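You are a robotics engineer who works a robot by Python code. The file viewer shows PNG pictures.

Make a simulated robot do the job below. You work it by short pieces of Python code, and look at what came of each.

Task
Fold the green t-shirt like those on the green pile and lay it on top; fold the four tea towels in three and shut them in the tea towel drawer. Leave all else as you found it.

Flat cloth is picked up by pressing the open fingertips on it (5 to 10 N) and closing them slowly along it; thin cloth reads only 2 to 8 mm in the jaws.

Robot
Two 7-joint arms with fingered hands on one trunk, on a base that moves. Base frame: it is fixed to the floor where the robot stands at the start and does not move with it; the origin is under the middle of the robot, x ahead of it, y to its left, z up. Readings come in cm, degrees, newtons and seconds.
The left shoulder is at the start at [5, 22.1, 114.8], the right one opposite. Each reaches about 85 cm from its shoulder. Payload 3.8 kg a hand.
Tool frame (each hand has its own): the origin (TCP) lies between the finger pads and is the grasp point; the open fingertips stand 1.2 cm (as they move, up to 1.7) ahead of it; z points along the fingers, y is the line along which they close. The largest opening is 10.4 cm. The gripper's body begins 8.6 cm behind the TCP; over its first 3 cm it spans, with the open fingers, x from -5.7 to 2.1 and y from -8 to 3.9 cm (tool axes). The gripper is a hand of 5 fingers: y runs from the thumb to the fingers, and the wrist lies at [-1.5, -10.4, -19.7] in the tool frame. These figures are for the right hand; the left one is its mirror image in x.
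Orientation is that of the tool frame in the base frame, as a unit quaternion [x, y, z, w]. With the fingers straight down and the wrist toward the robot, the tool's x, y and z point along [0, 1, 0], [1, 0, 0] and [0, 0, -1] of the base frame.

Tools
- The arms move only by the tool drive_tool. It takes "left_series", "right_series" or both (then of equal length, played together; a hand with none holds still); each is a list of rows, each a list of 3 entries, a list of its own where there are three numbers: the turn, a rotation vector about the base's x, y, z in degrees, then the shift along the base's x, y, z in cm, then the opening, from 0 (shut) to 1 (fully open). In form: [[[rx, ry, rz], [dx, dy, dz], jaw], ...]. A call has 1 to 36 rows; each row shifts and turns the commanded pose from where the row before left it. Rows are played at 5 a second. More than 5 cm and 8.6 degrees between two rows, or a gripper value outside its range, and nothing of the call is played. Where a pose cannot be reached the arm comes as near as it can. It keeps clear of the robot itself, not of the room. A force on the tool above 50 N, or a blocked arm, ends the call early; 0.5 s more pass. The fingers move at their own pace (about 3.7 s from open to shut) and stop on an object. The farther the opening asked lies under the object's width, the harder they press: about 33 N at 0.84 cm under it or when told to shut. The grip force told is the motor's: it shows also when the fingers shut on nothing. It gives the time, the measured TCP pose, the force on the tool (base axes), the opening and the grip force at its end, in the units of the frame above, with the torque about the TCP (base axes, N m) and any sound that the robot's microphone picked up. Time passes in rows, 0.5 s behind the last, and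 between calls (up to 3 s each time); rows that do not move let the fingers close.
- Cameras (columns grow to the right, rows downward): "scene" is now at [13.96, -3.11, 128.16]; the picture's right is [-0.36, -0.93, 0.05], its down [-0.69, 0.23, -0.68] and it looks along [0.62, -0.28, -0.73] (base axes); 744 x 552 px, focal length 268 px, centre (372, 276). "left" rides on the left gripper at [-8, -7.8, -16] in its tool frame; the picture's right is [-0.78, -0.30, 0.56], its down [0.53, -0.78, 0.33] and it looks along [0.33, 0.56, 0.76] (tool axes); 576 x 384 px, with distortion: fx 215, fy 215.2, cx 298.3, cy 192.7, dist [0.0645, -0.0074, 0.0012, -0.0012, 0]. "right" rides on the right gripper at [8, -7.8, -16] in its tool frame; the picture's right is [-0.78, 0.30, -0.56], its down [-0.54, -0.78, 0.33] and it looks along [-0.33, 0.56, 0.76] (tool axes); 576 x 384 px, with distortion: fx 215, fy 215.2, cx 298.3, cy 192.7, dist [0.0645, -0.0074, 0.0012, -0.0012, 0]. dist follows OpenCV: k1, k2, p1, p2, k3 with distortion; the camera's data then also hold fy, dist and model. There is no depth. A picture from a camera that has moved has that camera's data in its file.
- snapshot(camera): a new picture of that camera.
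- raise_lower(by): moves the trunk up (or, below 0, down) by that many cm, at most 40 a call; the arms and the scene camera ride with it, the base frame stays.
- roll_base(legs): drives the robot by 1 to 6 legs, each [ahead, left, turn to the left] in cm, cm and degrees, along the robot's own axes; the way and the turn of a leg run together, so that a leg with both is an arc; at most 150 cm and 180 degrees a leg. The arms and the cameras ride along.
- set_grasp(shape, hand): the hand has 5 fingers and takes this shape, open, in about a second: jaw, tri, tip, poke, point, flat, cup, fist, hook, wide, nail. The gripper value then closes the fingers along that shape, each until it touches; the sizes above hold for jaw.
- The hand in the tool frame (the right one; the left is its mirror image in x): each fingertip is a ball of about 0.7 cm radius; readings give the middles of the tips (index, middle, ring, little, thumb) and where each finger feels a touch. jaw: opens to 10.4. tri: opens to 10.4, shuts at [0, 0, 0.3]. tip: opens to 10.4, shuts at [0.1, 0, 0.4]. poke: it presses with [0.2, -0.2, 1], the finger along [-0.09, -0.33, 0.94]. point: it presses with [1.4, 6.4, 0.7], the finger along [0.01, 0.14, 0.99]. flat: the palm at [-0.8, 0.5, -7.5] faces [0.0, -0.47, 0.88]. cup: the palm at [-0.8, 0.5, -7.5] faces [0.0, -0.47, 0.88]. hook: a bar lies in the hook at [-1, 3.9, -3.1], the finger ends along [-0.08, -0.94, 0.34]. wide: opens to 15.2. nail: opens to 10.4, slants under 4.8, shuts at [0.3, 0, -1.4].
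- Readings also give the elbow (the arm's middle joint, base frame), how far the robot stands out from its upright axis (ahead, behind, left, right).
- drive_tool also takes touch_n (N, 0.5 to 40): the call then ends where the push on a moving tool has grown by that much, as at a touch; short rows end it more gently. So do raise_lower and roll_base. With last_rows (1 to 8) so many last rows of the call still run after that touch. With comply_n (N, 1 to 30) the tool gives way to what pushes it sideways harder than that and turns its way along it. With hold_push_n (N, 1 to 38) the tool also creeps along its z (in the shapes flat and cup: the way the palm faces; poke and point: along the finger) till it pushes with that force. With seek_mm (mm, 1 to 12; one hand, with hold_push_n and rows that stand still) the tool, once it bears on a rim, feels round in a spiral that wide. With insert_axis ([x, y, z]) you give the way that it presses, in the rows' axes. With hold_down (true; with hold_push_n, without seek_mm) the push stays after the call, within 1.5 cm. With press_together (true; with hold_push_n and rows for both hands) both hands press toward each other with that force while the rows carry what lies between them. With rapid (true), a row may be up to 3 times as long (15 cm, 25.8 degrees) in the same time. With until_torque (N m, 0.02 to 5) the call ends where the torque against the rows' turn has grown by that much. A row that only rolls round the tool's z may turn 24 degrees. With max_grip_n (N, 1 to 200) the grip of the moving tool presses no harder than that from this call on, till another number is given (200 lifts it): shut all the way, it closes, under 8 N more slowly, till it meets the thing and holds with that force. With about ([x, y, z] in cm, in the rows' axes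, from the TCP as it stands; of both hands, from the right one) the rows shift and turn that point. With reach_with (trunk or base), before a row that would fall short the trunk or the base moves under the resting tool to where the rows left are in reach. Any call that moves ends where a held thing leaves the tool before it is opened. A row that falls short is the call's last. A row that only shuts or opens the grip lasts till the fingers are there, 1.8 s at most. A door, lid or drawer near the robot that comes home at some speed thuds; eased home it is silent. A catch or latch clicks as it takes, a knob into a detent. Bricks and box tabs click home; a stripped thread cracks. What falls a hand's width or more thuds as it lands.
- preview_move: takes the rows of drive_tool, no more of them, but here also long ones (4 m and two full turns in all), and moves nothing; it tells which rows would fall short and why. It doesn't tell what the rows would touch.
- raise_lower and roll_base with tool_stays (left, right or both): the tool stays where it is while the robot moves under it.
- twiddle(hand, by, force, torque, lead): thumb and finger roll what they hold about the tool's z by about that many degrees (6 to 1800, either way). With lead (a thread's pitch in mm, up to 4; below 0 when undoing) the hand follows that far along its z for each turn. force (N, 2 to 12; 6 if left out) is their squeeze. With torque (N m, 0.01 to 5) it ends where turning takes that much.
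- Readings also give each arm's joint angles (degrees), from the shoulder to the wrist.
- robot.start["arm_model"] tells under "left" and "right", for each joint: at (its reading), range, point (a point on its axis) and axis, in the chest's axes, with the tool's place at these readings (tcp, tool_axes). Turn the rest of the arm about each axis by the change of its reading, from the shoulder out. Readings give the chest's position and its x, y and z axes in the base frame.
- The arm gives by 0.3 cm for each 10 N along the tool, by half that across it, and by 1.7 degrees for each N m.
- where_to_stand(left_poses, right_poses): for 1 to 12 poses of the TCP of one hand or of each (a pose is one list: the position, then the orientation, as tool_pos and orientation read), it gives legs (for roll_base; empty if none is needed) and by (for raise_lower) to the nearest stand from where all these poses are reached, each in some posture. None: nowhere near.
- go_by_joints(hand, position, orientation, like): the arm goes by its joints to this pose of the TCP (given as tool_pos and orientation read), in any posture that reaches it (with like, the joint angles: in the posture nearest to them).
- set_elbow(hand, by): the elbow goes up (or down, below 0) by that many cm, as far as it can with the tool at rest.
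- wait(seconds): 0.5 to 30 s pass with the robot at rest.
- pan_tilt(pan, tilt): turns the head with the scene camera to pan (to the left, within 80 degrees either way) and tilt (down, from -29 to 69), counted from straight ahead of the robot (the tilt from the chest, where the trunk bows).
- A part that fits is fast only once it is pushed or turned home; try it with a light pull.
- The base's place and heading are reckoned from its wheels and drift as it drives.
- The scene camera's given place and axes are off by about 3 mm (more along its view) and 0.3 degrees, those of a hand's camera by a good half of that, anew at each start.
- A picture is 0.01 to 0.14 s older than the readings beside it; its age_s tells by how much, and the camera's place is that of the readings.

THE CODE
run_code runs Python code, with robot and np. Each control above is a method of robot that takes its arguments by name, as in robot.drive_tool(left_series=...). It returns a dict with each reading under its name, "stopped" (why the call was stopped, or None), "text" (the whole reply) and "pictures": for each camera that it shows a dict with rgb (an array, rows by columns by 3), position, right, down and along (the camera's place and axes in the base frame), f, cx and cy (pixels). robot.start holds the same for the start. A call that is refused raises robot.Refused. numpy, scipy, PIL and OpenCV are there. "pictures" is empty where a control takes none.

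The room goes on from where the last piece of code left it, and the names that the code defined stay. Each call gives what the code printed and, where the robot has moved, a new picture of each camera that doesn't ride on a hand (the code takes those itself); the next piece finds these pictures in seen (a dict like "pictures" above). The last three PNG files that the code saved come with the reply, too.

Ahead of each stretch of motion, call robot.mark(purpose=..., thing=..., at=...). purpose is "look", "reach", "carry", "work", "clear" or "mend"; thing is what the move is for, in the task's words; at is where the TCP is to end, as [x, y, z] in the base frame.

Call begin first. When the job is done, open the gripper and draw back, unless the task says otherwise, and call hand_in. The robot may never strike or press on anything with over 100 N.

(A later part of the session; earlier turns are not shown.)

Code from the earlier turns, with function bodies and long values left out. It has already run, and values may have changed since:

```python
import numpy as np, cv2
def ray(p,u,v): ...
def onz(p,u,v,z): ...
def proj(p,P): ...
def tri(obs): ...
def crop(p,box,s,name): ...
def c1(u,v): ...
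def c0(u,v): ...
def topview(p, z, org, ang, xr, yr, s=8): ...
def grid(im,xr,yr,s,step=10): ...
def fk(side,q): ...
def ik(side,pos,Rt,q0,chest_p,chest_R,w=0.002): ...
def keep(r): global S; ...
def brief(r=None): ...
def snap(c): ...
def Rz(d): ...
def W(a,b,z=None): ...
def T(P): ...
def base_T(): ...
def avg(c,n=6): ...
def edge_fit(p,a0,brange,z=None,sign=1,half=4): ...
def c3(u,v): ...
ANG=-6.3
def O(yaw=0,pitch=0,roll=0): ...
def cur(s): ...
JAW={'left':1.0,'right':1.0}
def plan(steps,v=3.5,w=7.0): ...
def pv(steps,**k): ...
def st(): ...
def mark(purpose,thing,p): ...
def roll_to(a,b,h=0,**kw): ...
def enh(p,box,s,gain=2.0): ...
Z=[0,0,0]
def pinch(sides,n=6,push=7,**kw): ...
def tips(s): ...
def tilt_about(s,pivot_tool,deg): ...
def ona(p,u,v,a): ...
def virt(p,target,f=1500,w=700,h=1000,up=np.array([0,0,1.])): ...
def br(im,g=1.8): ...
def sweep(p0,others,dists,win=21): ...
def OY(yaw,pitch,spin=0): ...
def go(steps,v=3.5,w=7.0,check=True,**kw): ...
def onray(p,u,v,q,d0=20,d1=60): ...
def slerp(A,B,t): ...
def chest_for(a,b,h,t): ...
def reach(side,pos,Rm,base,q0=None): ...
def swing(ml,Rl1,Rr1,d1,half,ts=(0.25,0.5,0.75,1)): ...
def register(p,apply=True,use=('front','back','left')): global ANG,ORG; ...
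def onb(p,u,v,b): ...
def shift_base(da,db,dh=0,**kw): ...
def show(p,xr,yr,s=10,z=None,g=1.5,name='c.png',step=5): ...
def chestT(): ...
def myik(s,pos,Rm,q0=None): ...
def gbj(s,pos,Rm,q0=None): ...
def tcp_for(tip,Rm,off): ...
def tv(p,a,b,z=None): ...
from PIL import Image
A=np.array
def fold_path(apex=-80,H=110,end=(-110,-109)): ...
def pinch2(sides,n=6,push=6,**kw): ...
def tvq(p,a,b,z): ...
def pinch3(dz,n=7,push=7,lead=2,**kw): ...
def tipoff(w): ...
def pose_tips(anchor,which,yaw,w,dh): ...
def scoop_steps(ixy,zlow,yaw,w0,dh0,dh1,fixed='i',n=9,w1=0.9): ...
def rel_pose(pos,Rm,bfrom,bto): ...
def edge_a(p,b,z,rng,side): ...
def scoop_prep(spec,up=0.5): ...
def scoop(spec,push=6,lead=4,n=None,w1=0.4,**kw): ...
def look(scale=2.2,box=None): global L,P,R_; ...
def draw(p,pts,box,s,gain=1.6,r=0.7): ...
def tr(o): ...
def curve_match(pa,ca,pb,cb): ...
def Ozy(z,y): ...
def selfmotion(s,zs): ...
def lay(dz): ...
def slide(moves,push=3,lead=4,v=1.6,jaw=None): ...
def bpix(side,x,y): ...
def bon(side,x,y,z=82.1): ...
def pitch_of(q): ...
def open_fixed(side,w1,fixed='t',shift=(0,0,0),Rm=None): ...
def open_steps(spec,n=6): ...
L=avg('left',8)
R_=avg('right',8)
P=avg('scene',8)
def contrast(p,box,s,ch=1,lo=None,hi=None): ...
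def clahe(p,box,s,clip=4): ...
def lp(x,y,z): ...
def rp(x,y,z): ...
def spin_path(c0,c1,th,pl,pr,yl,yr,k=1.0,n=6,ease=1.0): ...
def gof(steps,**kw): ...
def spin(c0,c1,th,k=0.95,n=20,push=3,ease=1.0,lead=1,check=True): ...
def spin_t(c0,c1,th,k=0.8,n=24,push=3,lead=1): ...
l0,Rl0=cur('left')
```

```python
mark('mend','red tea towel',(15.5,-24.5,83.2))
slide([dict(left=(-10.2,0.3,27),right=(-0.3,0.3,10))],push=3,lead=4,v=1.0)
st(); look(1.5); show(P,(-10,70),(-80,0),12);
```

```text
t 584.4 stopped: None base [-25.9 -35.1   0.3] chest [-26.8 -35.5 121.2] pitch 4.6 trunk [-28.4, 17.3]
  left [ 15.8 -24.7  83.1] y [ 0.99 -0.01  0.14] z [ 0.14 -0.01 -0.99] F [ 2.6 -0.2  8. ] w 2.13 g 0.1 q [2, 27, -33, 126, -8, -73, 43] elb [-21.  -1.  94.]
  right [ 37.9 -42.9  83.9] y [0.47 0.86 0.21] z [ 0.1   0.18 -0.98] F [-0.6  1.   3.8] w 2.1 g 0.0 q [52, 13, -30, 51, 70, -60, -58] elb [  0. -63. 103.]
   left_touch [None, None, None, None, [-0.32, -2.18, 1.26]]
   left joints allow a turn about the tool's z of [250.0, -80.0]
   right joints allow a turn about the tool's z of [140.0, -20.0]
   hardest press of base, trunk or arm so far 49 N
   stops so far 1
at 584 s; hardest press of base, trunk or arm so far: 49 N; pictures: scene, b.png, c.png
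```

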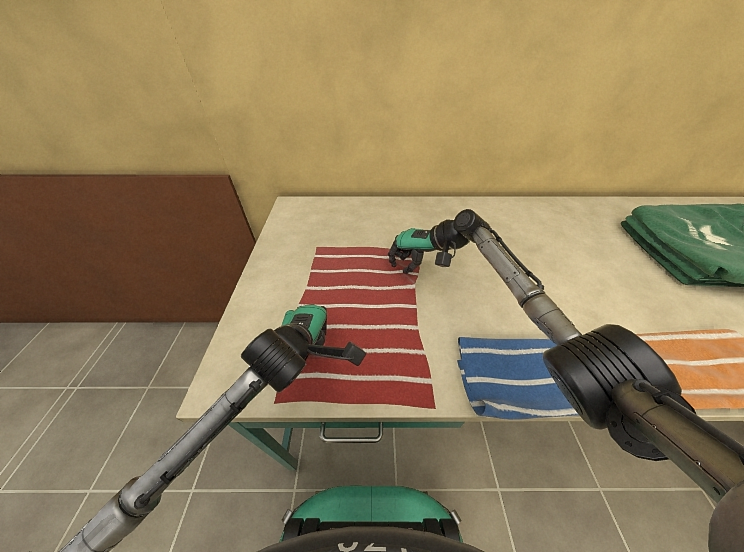

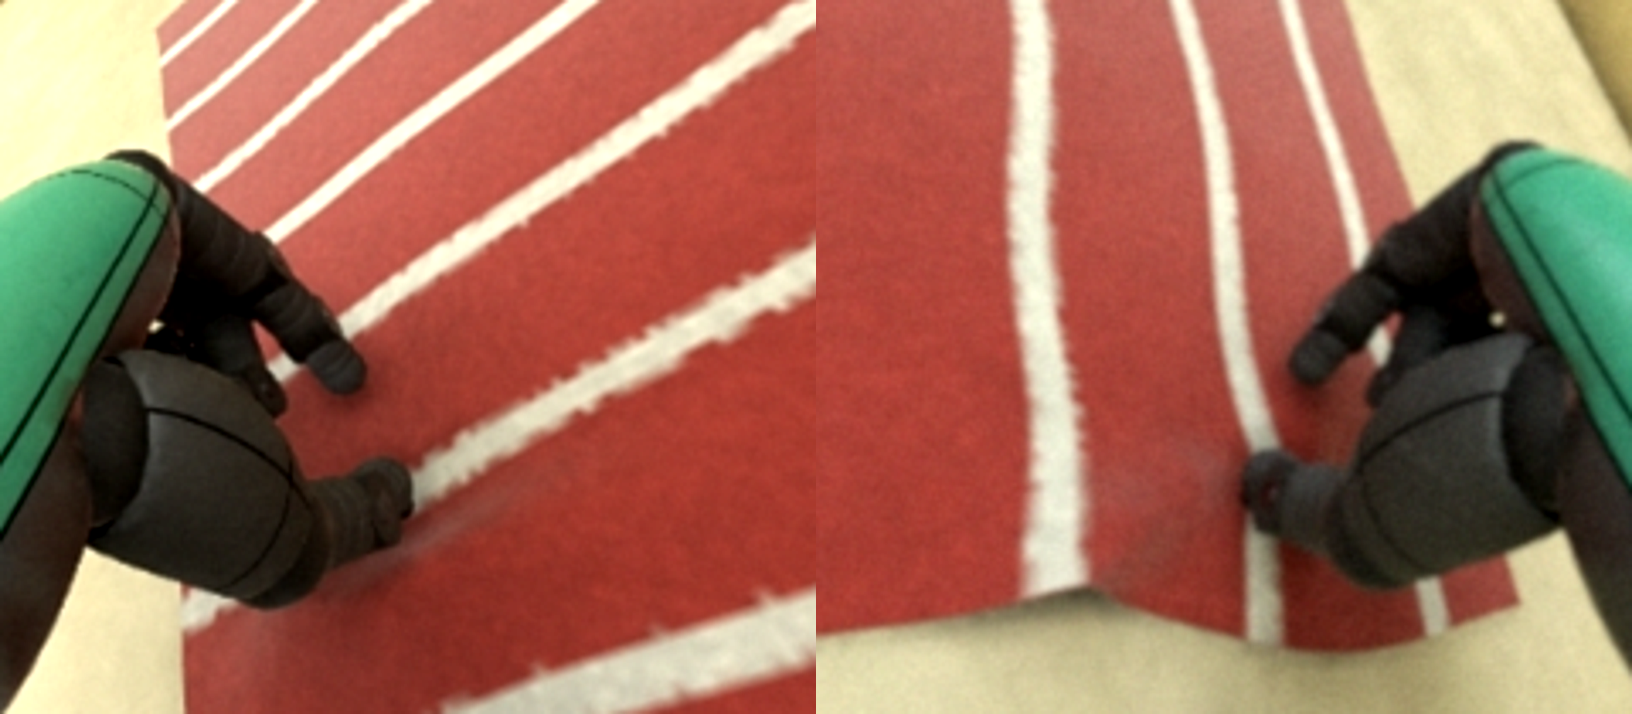

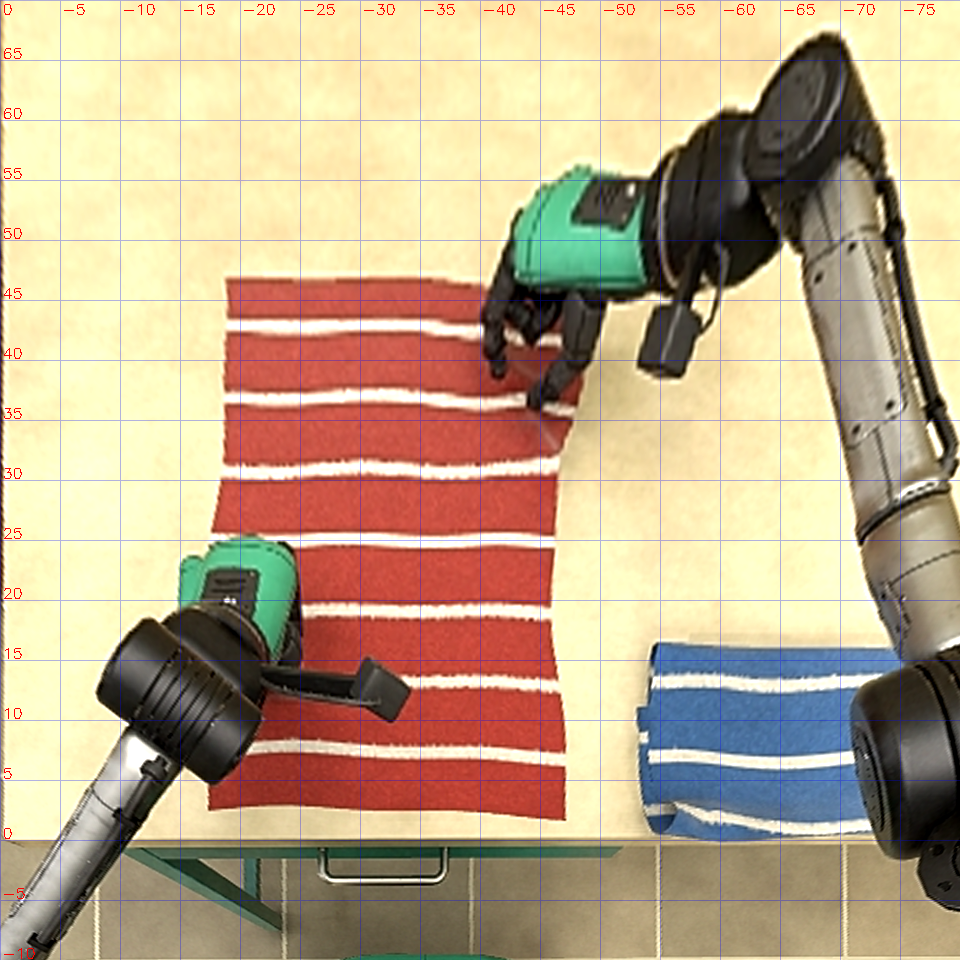

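```python
mark('reach','red tea towel',(44,-22,86))
l0,Rl0=cur('left'); r0,Rr0=cur('right')
gof([dict(l=(l0+[0.5,0,3],Rl0,0.3),r=(r0+[0,0,3],Rr0,0.3),n=2),dict(l=((44.0,-22,86),OY(0,-1),0.59),r=((43.3,-45.3,86.3),OY(-2,-1),0.59))])
look(1.5); st()
```

```text
t 588.1 stopped: None base [-25.9 -35.1   0.3] chest [-26.7 -35.5 121.2] pitch 4.6 trunk [-28.4, 17.3]
  left [ 43.9 -22.   85.6] y [ 1.   -0.   -0.03] z [-0.03  0.   -1.  ] F [-0.4 -0.1 -0.2] w 6.16 g 0.0 q [58, 6, -32, 47, 17, -61, 21] elb [  2. -12. 106.]
  right [ 43.3 -45.4  86. ] y [ 1.   -0.03 -0.02] z [-0.02  0.01 -1.  ] F [-0.9  0.7 -0.7] w 5.89 g 0.1 q [58, 4, -36, 49, 15, -63, 28] elb [  2. -58. 106.]
   left joints allow a turn about the tool's z of [40.0, -40.0]
   right joints allow a turn about the tool's z of [40.0, -40.0]
   hardest press of base, trunk or arm so far 49 N
   stops so far 1
at 588 s; hardest press of base, trunk or arm so far: 49 N; pictures: scene, b.png
```

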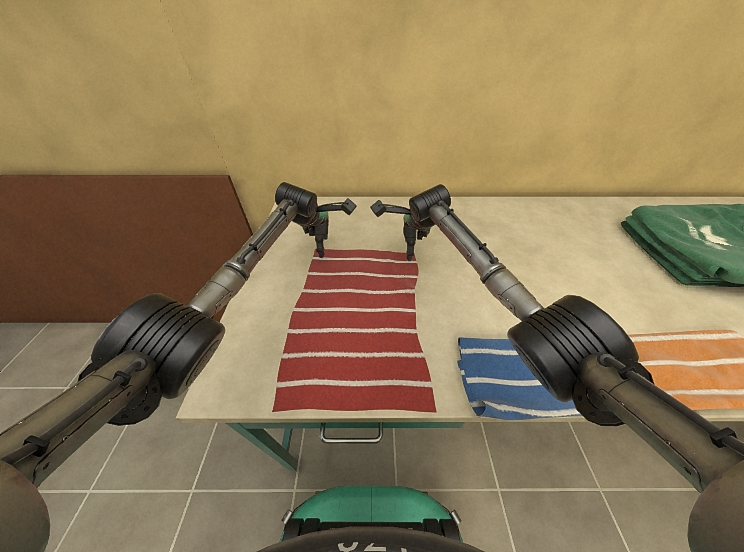

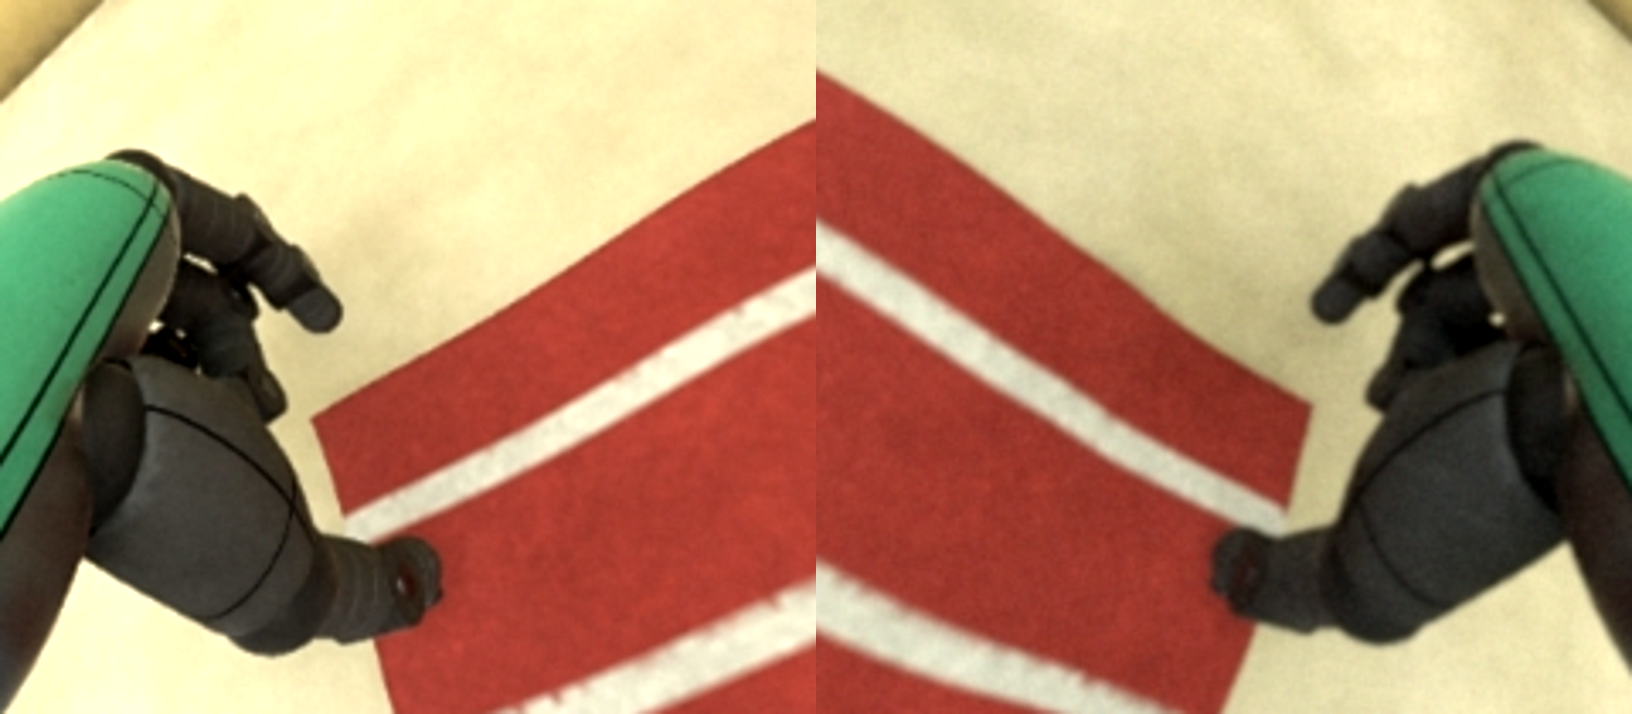

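```python
cl=bon('l',312,419); cr=bon('r',1313,407); el=bon('l',400,371); er=bon('r',1225,358); print(cl,el,cr,er)
spec={'left':dict(xy=(el[0]-6.2,cl[1]-2.8),yaw=0,w=6.1,dh0=0.3,dh1=0.25,fixed='t'),'right':dict(xy=(er[0]-6.2,cr[1]+3.0),yaw=-2,w=6.1,dh0=0.3,dh1=0.25,fixed='t')}
mark('reach','red tea towel',(41,-21.7,83.2))
p0=scoop_prep(spec,0.1)
gof([dict(**p0,n=3)])
scoop(spec,push=6,n=13,lead=3)
st(); print(tips('left')[[0,4]].round(1),tips('right')[[0,4]].round(1))
look(1.5); show(P,(-10,60),(-75,0),12);
```

```text
[ 46.2 -18.9  82.1] [ 46.  -22.4  82.1] [ 45.5 -47.6  82.1] [ 45.5 -44.1  82.1]
t 594.3 stopped: None base [-25.9 -35.1   0.3] chest [-26.8 -35.5 121.2] pitch 4.5 trunk [-28.4, 17.3]
  left [ 40.8 -21.8  82.6] y [ 1.   -0.01 -0.04] z [-0.04 -0.   -1.  ] F [ 1.7 -0.8  6.2] w 1.06 g 32.7 q [50, 10, -32, 57, 16, -62, 23] elb [ -0. -10. 102.]
  right [ 40.3 -44.5  83.4] y [ 1.   -0.03 -0.03] z [-0.03  0.   -1.  ] F [0.8 0.7 5.1] w 0.53 g 27.3 q [52, 6, -36, 57, 12, -65, 31] elb [  0. -59. 103.]
   left_mean force [1.75, -0.59, 6.39]
   left_touch [[-0.25, 1.03, 0.97], None, None, None, None]
   right_mean force [0.5, 0.87, 4.73]
   right_touch [[0.35, 0.89, 1.19], None, None, None, None]
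   left joints allow a turn about the tool's z of [50.0, -50.0]
   right joints allow a turn about the tool's z of [50.0, -60.0]
   hardest press of base, trunk or arm so far 49 N
   stops so far 1
[[ 41.6 -21.9  82.4]
 [ 40.3 -21.8  82.6]] [[ 41.  -44.4  83. ]
 [ 39.5 -44.5  83.1]]
at 594 s; hardest press of base, trunk or arm so far: 49 N; pictures: scene, b.png, c.png
```

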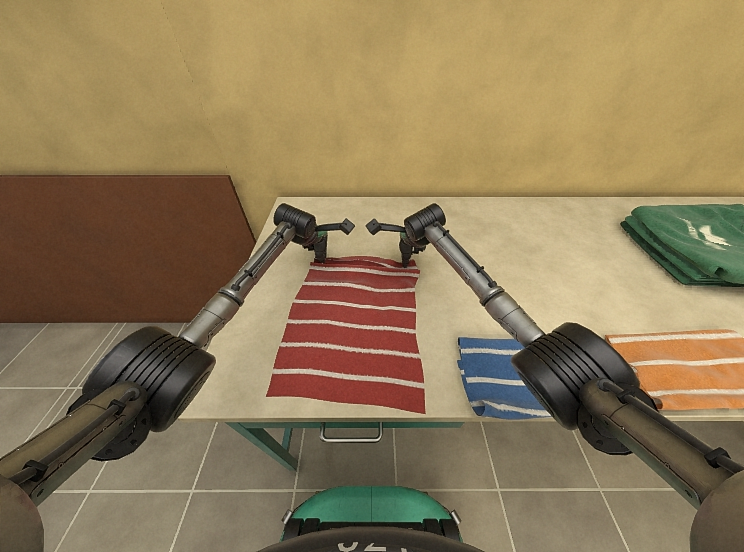

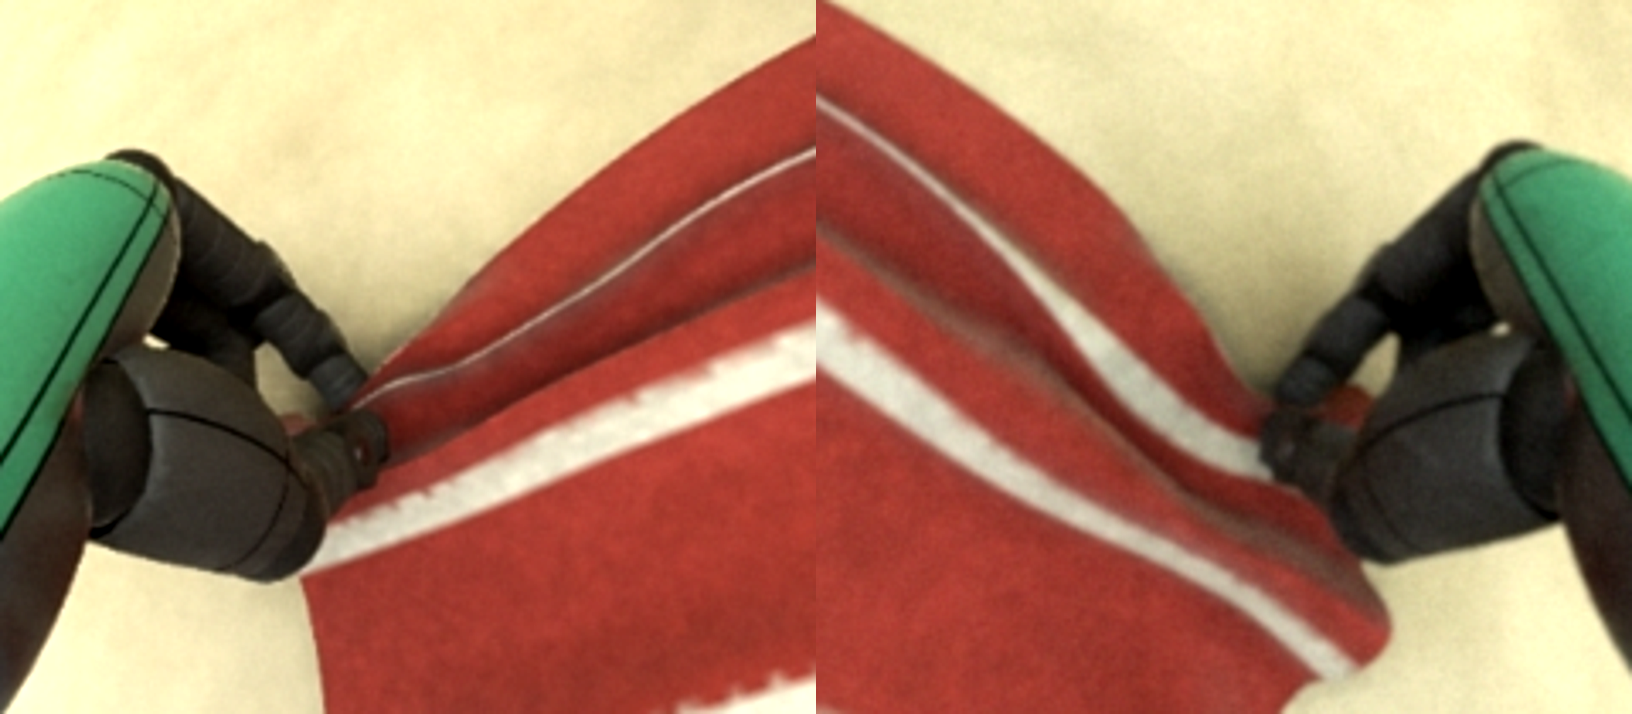

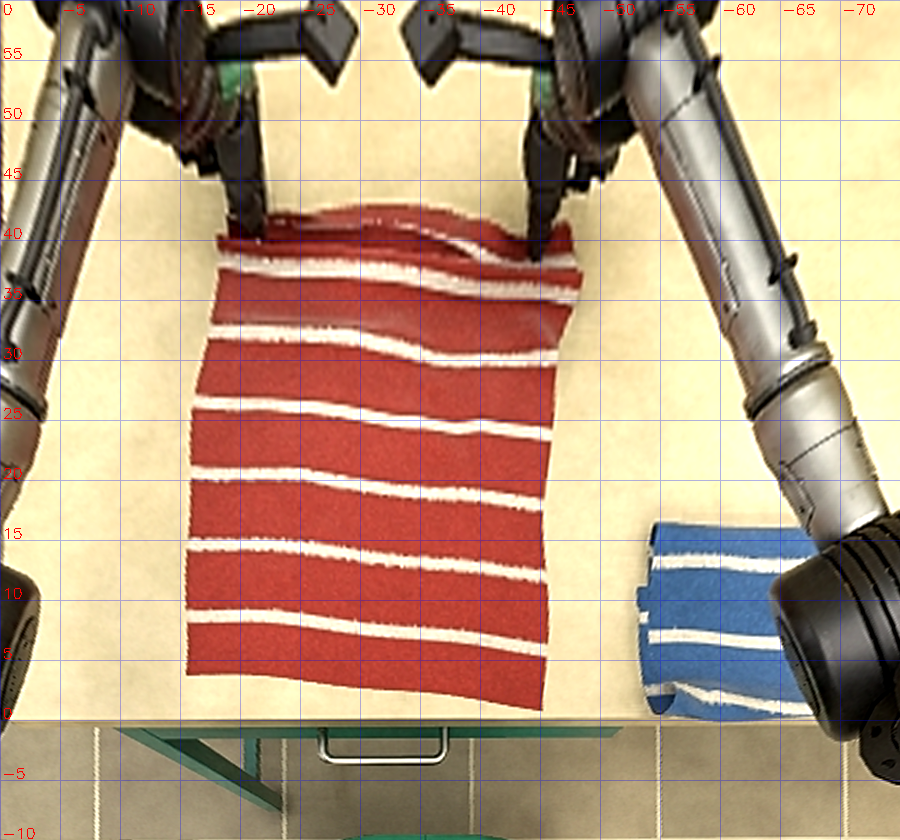

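```python
l0,Rl0=cur('left'); r0,Rr0=cur('right')
mark('work','red tea towel',(24.5,-20,85.6))
go([dict(l=(l0+[0.3,0.1,1.5],Rl0,0),r=(r0+[0.5,0,1.1],Rr0,0),n=2),
    dict(l=((43.0,-20.6,85.5),OY(0,8),0),r=((45.8,-43.2,85.7),OY(0,10),0),n=3)])
look(1.5); show(P,(-10,60),(-75,0),12); st()
```

```text
t 595.9 stopped: None base [-25.9 -35.1   0.3] chest [-26.7 -35.5 121.2] pitch 4.6 trunk [-28.4, 17.3]
  left [ 42.9 -20.6  85. ] y [0.99 0.   0.13] z [ 0.13  0.   -0.99] F [-0.3 -0.1 -0.2] w 0.99 g 34.1 q [48, 12, -32, 63, 12, -56, 26] elb [ -1.  -9. 102.]
  right [ 45.7 -43.3  85.3] y [ 0.99 -0.    0.17] z [ 0.17 -0.01 -0.99] F [-0.3  0.4 -1. ] w 0.49 g 27.9 q [56, 3, -38, 48, 6, -51, 33] elb [  2. -57. 105.]
   left joints allow a turn about the tool's z of [60.0, -60.0]
   right joints allow a turn about the tool's z of [40.0, -40.0]
   hardest press of base, trunk or arm so far 49 N
   stops so far 1
at 596 s; hardest press of base, trunk or arm so far: 49 N; pictures: scene, b.png, c.png
```

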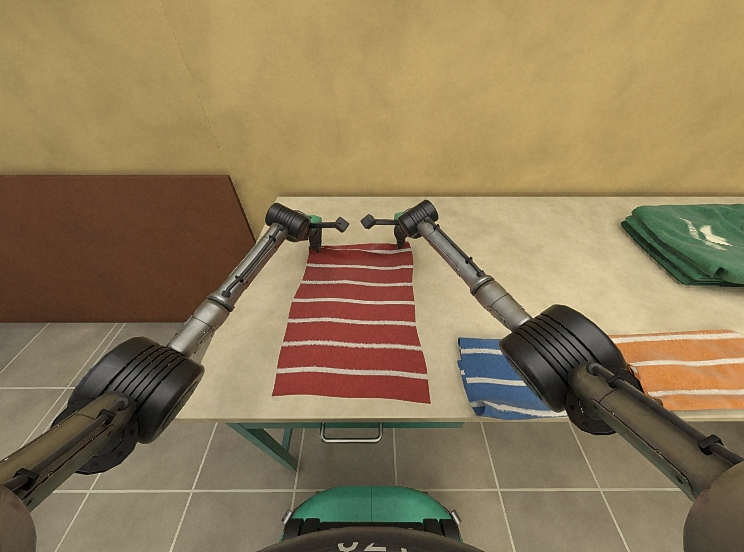

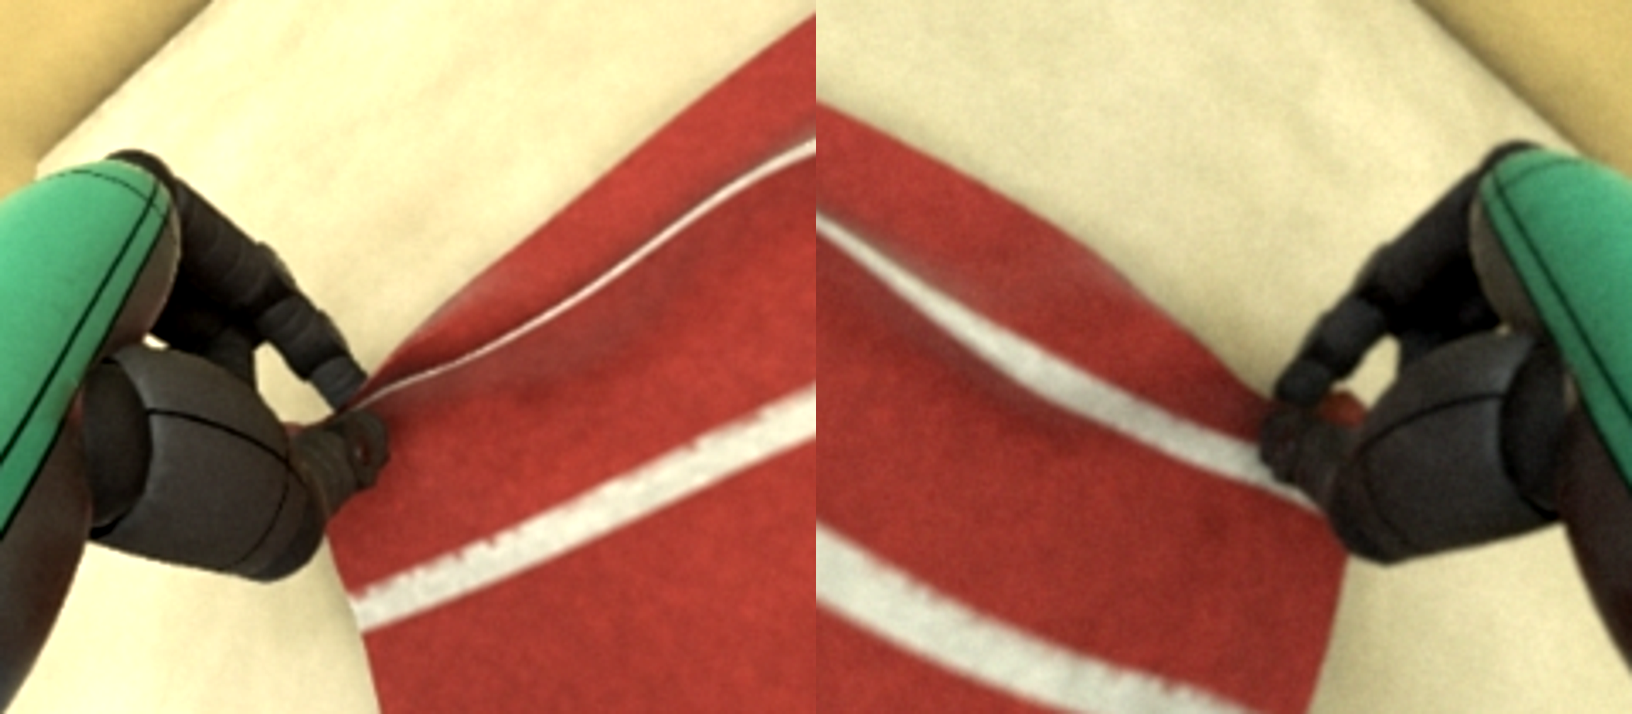

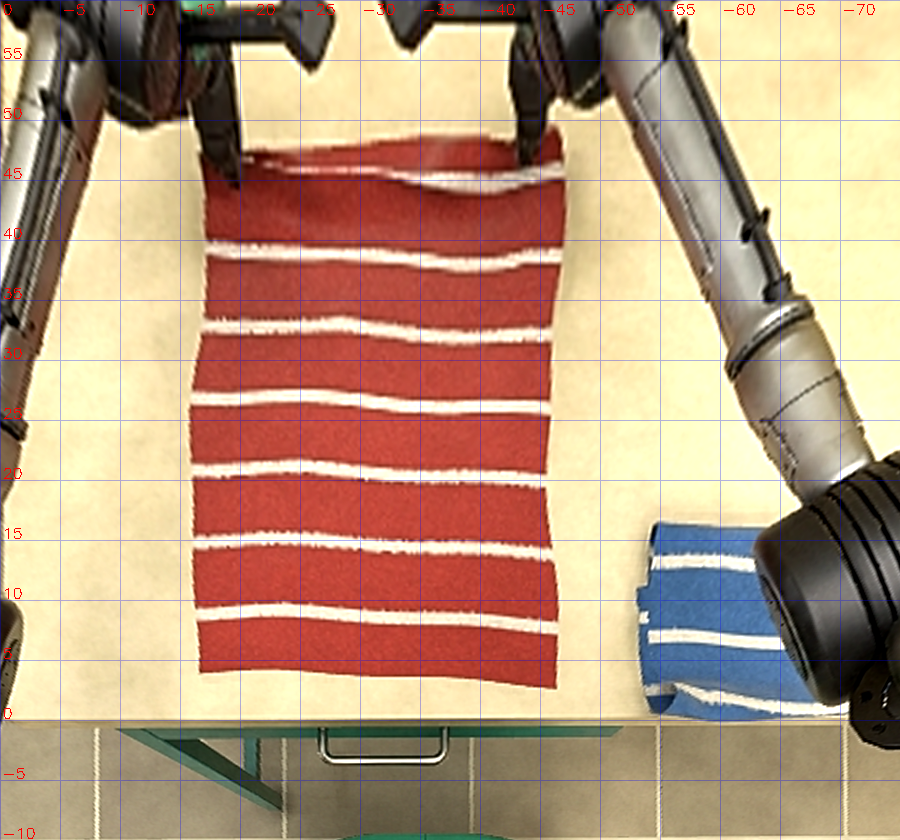

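```python
go([dict(l=((36.8,-20.2,90.0),OY(0,12),0),r=((37.0,-42.9,92.5),OY(0,12),0),n=4),
    dict(l=((30.2,-19.8,89.0),OY(0,22),0),r=((27.5,-42.5,91.0),OY(0,22),0),n=4),
    dict(l=((26.0,-19.7,85.8),OY(0,30),0),r=((21.6,-42.3,86.0),OY(0,30),0),n=4)])
mark('clear','red tea towel',(25,-19.7,87))
go(open_steps({'left':(5.5,'t',(-3.5,0,0.2),OY(0,18)),'right':(5.5,'t',(-3.5,0,0.2),OY(0,18))},n=8))
st(); print(tips('left')[[0,4]].round(1),tips('right')[[0,4]].round(1)); look(1.5)
show(P,(-10,60),(-75,0),12);
```

```text
t 601.2 stopped: None base [-25.9 -35.1   0.3] chest [-26.7 -35.5 121.2] pitch 4.6 trunk [-28.4, 17.3]
  left [ 25.3 -19.6  87. ] y [0.95 0.   0.31] z [ 0.31 -0.   -0.95] F [-0.1 -0.2 -0.5] w 5.28 g 0.0 q [11, 30, -27, 118, -3, -63, 41] elb [-17.   0.  96.]
  right [ 20.9 -42.2  86.9] y [ 0.95 -0.    0.31] z [ 0.31 -0.   -0.95] F [-0.5  0.7 -0.6] w 5.26 g 0.1 q [17, 27, -45, 121, -15, -74, 54] elb [-15. -69.  95.]
   left joints allow a turn about the tool's z of [230.0, -90.0]
   right joints allow a turn about the tool's z of [80.0, -260.0]
   hardest press of base, trunk or arm so far 49 N
   stops so far 1
[[ 28.7 -19.7  87.6]
 [ 22.2 -19.7  85.7]] [[ 24.3 -42.3  87.5]
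 [ 17.6 -42.3  85.5]]
at 601 s; hardest press of base, trunk or arm so far: 49 N; pictures: scene, b.png, c.png
```

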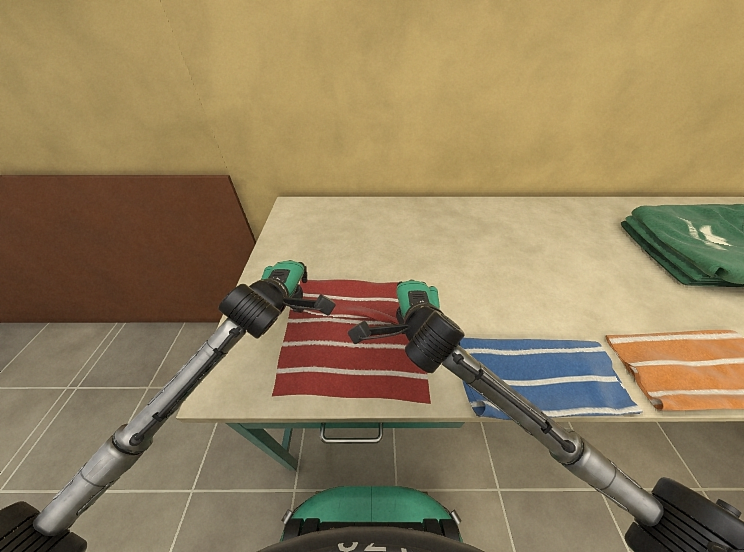

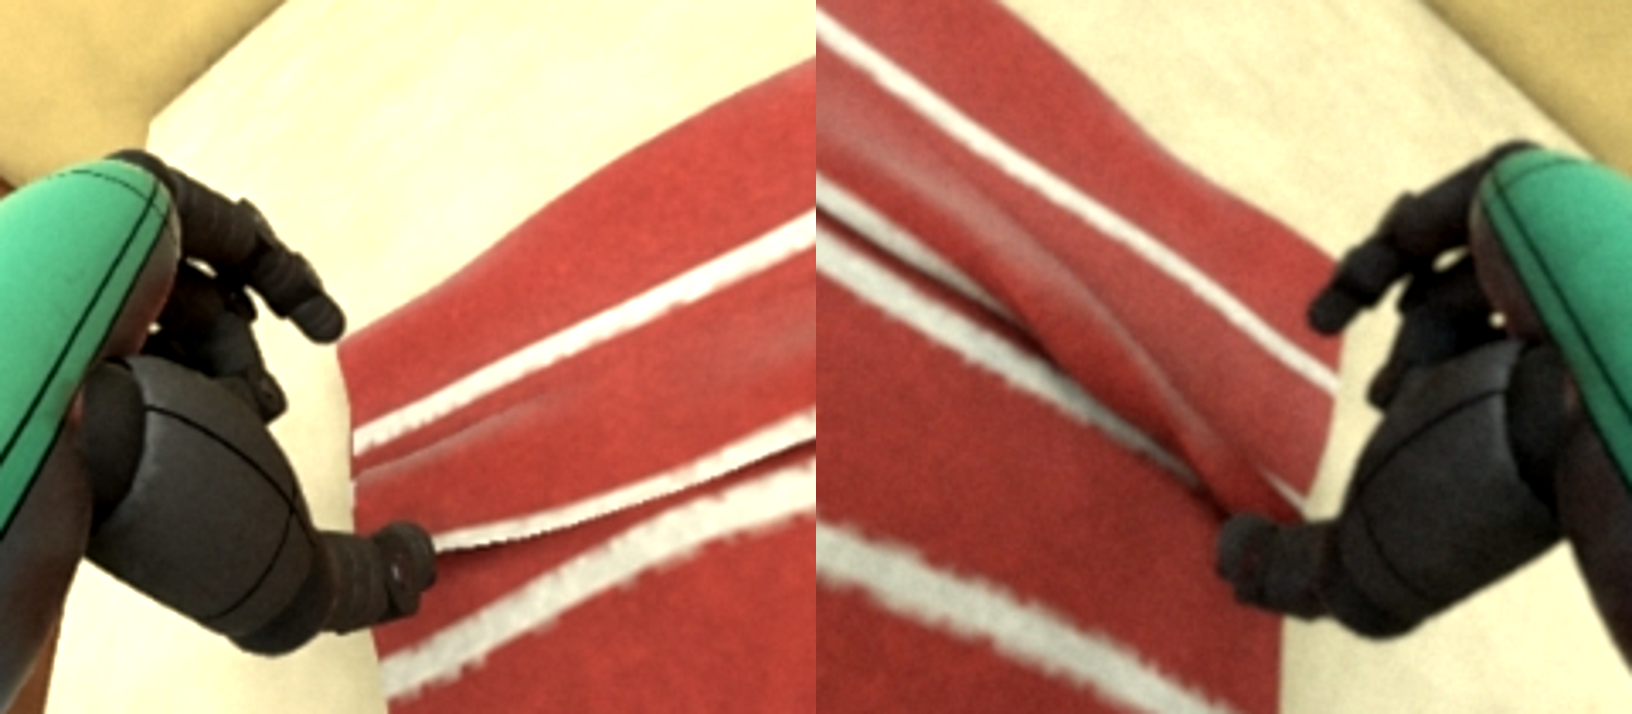

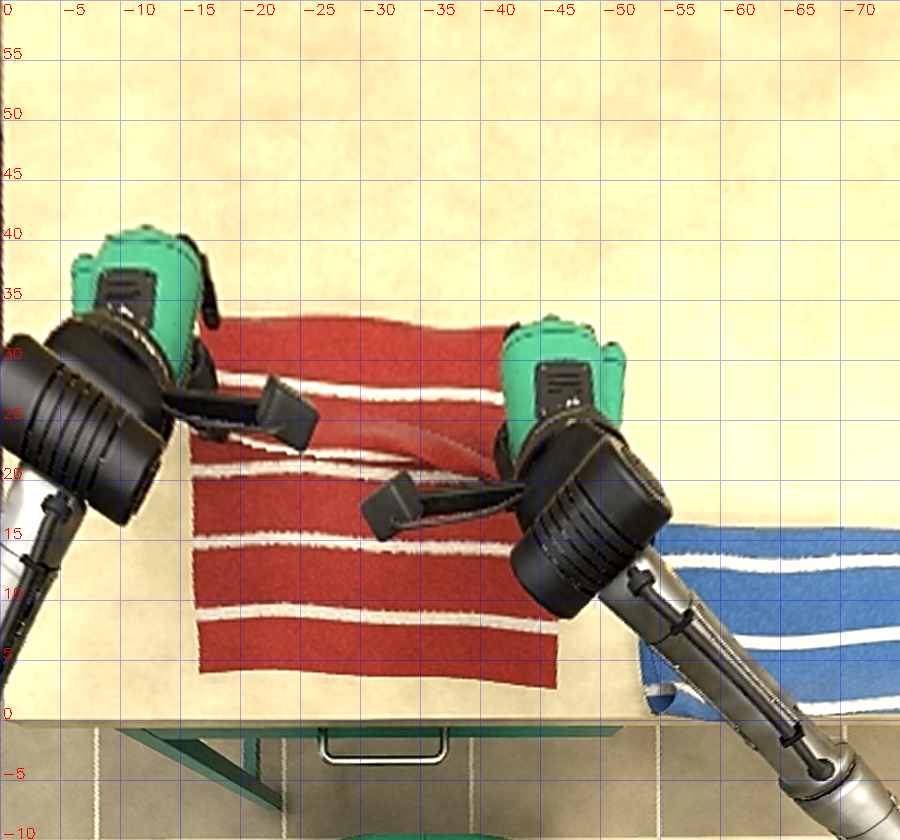

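```python
fl=bon('l',392,312,82.8); fr=bon('r',1280,222,82.8); print(fl,fr,bon('l',338,345,82.8),bon('l',354,480,83))
spec={'left':dict(xy=(fl[0]-5.4,-20.0),yaw=0,w=5.5,dh0=0.45,dh1=0.45,fixed='t'),'right':dict(xy=(fr[0]-5.8,-42.5),yaw=0,w=5.8,dh0=0.4,dh1=0.4,fixed='t')}
mark('reach','red tea towel',(29.5,-20,83.2))
p1=scoop_prep(spec,2.4); p0=scoop_prep(spec,0.1)
l0,Rl0=cur('left'); r0,Rr0=cur('right')
gof([dict(l=(l0+[0.5,0,1.0],Rl0,0.53),r=(r0+[0,0,2.0],Rr0,0.55),n=1),dict(**p1,n=4),dict(**p0,n=2)])
print(tips('left')[[0,4]].round(1),tips('right')[[0,4]].round(1))
look(1.5)
```

```text
[ 32.9 -19.5  82.8] [ 33.7 -42.   82.8] [ 33.  -16.9  82.8] [ 26.8 -16.8  83. ]
[[ 34.4 -20.1  82.8]
 [ 27.6 -20.   83.2]] [[ 35.3 -42.5  83.2]
 [ 28.1 -42.5  83.5]]
at 603 s; hardest press of base, trunk or arm so far: 49 N; pictures: scene, b.png
```

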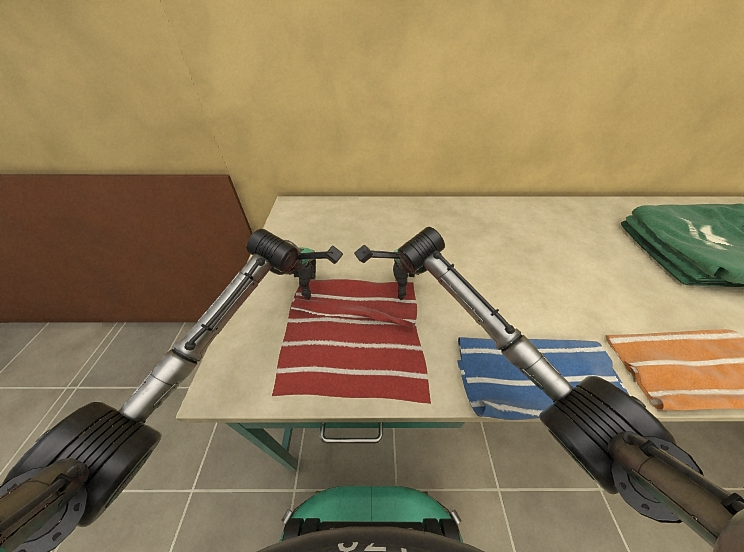

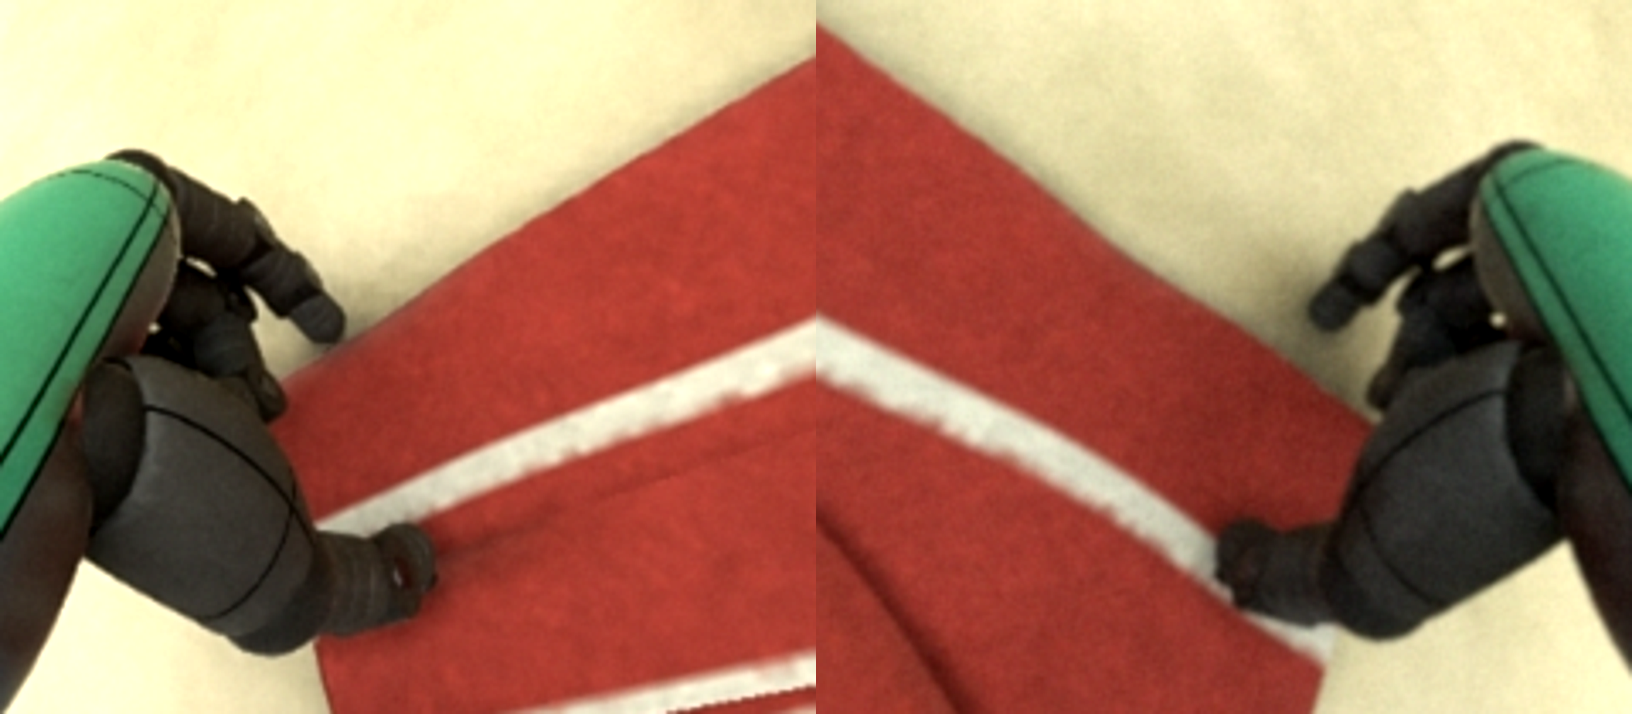

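```python
scoop(spec,push=6,n=13,lead=3)
st(); print(tips('left')[[0,4]].round(1),tips('right')[[0,4]].round(1))
look(1.5); show(P,(-10,60),(-75,0),12);
```

```text
t 607.5 stopped: None base [-25.9 -35.1   0.3] chest [-26.8 -35.5 121.2] pitch 4.6 trunk [-28.4, 17.3]
  left [ 28.5 -20.1  82.7] y [ 0.99 -0.   -0.13] z [-0.13 -0.   -0.99] F [ 1.8 -0.3  6.1] w 1.02 g 32.9 q [31, 22, -30, 93, 18, -80, 29] elb [-8. -4. 97.]
  right [ 29.  -42.4  83.3] y [ 0.99  0.   -0.11] z [-0.11  0.   -0.99] F [1.8 1.4 5.9] w 0.76 g 27.9 q [37, 14, -39, 88, 12, -81, 37] elb [ -5. -63.  98.]
   left_mean force [1.91, -0.5, 6.34]
   left_touch [[-0.49, 0.88, 1.04], None, None, None, None]
   right_mean force [2.09, 0.75, 6.64]
   right_touch [[0.49, 0.84, 1.04], None, None, None, None]
   left joints allow a turn about the tool's z of [110.0, -110.0]
   right joints allow a turn about the tool's z of [90.0, -110.0]
   hardest press of base, trunk or arm so far 49 N
   stops so far 1
[[ 29.3 -20.3  82.4]
 [ 28.  -20.2  82.7]] [[ 29.6 -42.2  83. ]
 [ 28.4 -42.3  83.3]]
at 607 s; hardest press of base, trunk or arm so far: 49 N; pictures: scene, b.png, c.png
```

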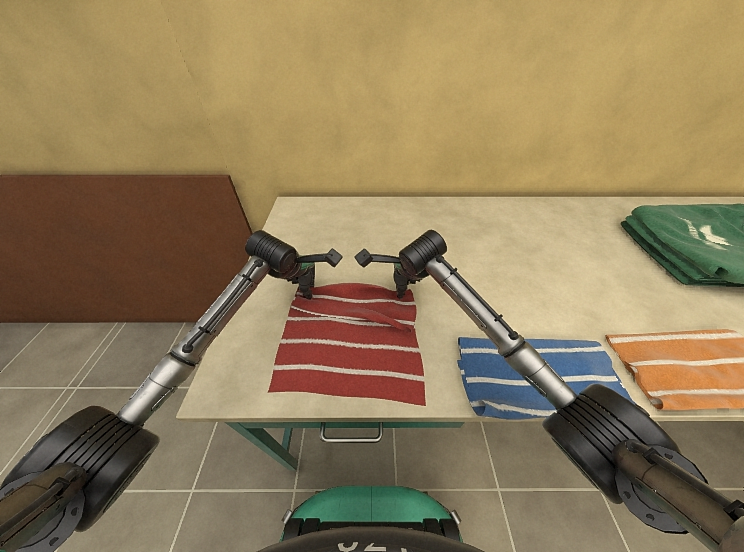

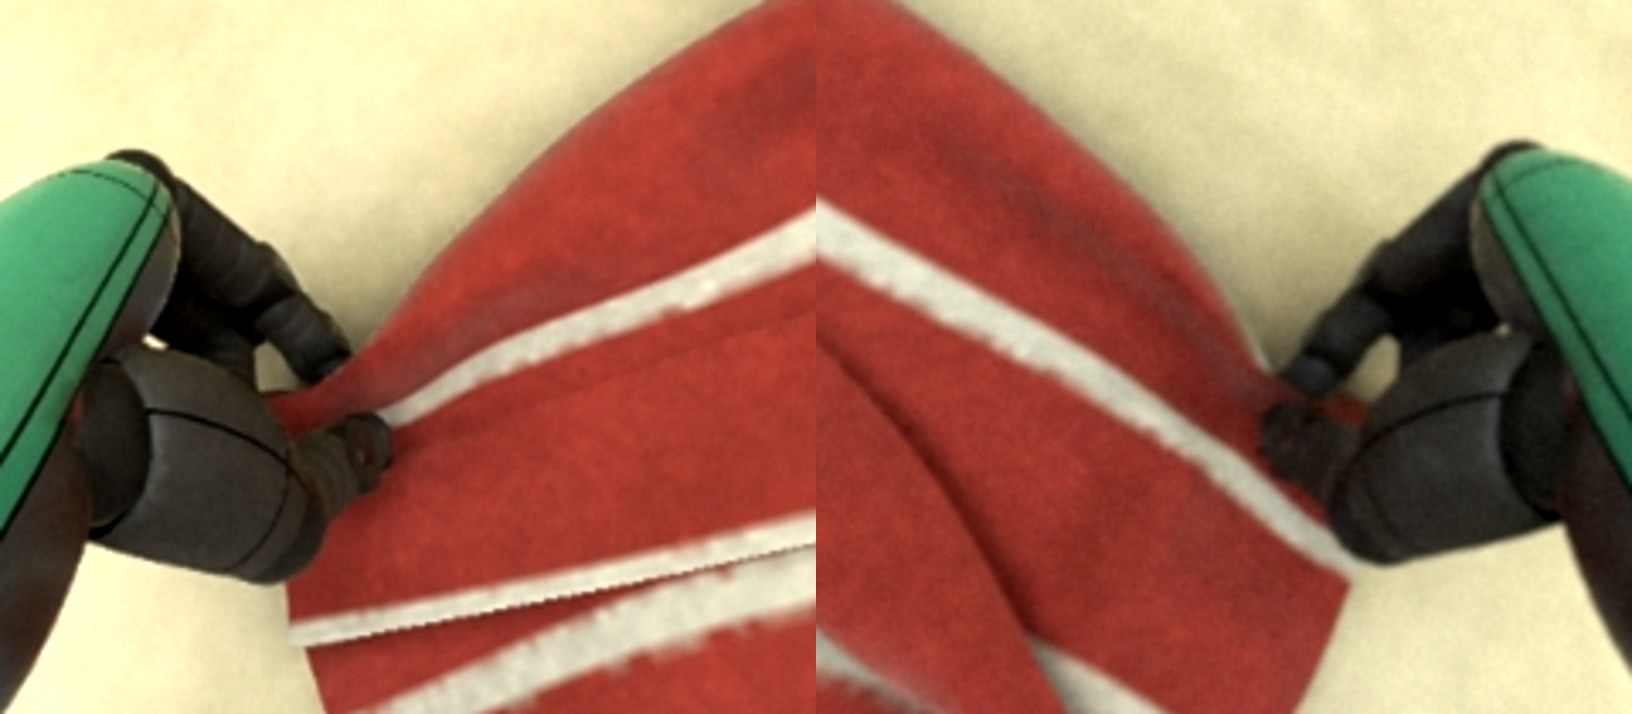

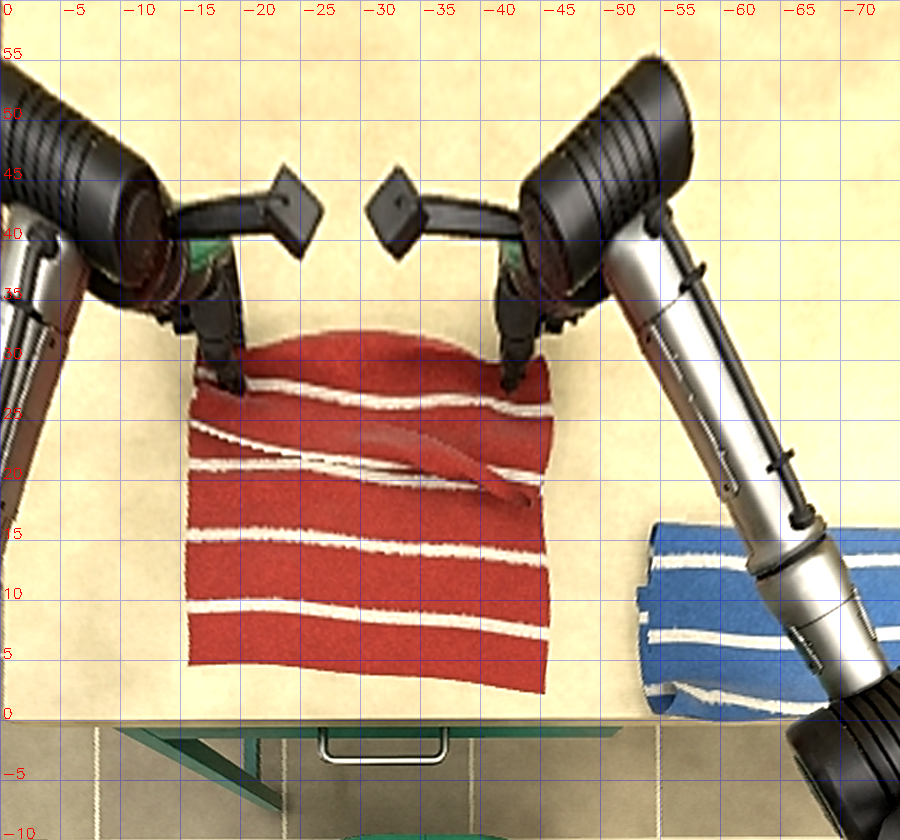

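```python
mark('work','red tea towel',(21,-19.5,96))
keep(robot.raise_lower(by=4))
go([dict(l=((26.5,-19.7,91.0),OY(0,-2),0),r=((26.0,-42.1,91.5),OY(0,-2),0),n=3),
    dict(l=((21.5,-19.4,96.3),OY(-2,8),0),r=((20.0,-41.8,96.8),OY(-2,8),0),n=4)])
st(); look(1.5)
Image.fromarray(enh(P,(230,200,450,420),5,1.5)).save('a.png')
Image.fromarray(np.concatenate([enh(L,(200,60,576,384),2.1,1.5),enh(R_,(0,60,376,384),2.1,1.5)],1)).save('b.png')
```

```text
t 611.2 stopped: None base [-25.9 -35.1   0.3] chest [-27.6 -35.5 125.2] pitch 2.8 trunk [-32.4, 13.3]
  left [ 21.4 -19.4  96.3] y [ 0.99 -0.03  0.14] z [ 0.14 -0.   -0.99] F [-0.3 -0.2 -0.6] w 0.97 g 32.7 q [13, 25, -19, 125, 9, -83, 28] elb [-16.  -2.  99.]
  right [ 20.  -41.8  96.9] y [ 0.99 -0.03  0.13] z [ 0.13 -0.   -0.99] F [-0.6  0.9 -1. ] w 0.69 g 27.8 q [21, 17, -37, 122, -4, -93, 41] elb [-12. -64.  99.]
   left joints allow a turn about the tool's z of [220.0, -80.0]
   right joints allow a turn about the tool's z of [50.0, -240.0]
   hardest press of base, trunk or arm so far 49 N
   stops so far 1
at 612 s; hardest press of base, trunk or arm so far: 49 N; pictures: scene, a.png, b.png
```

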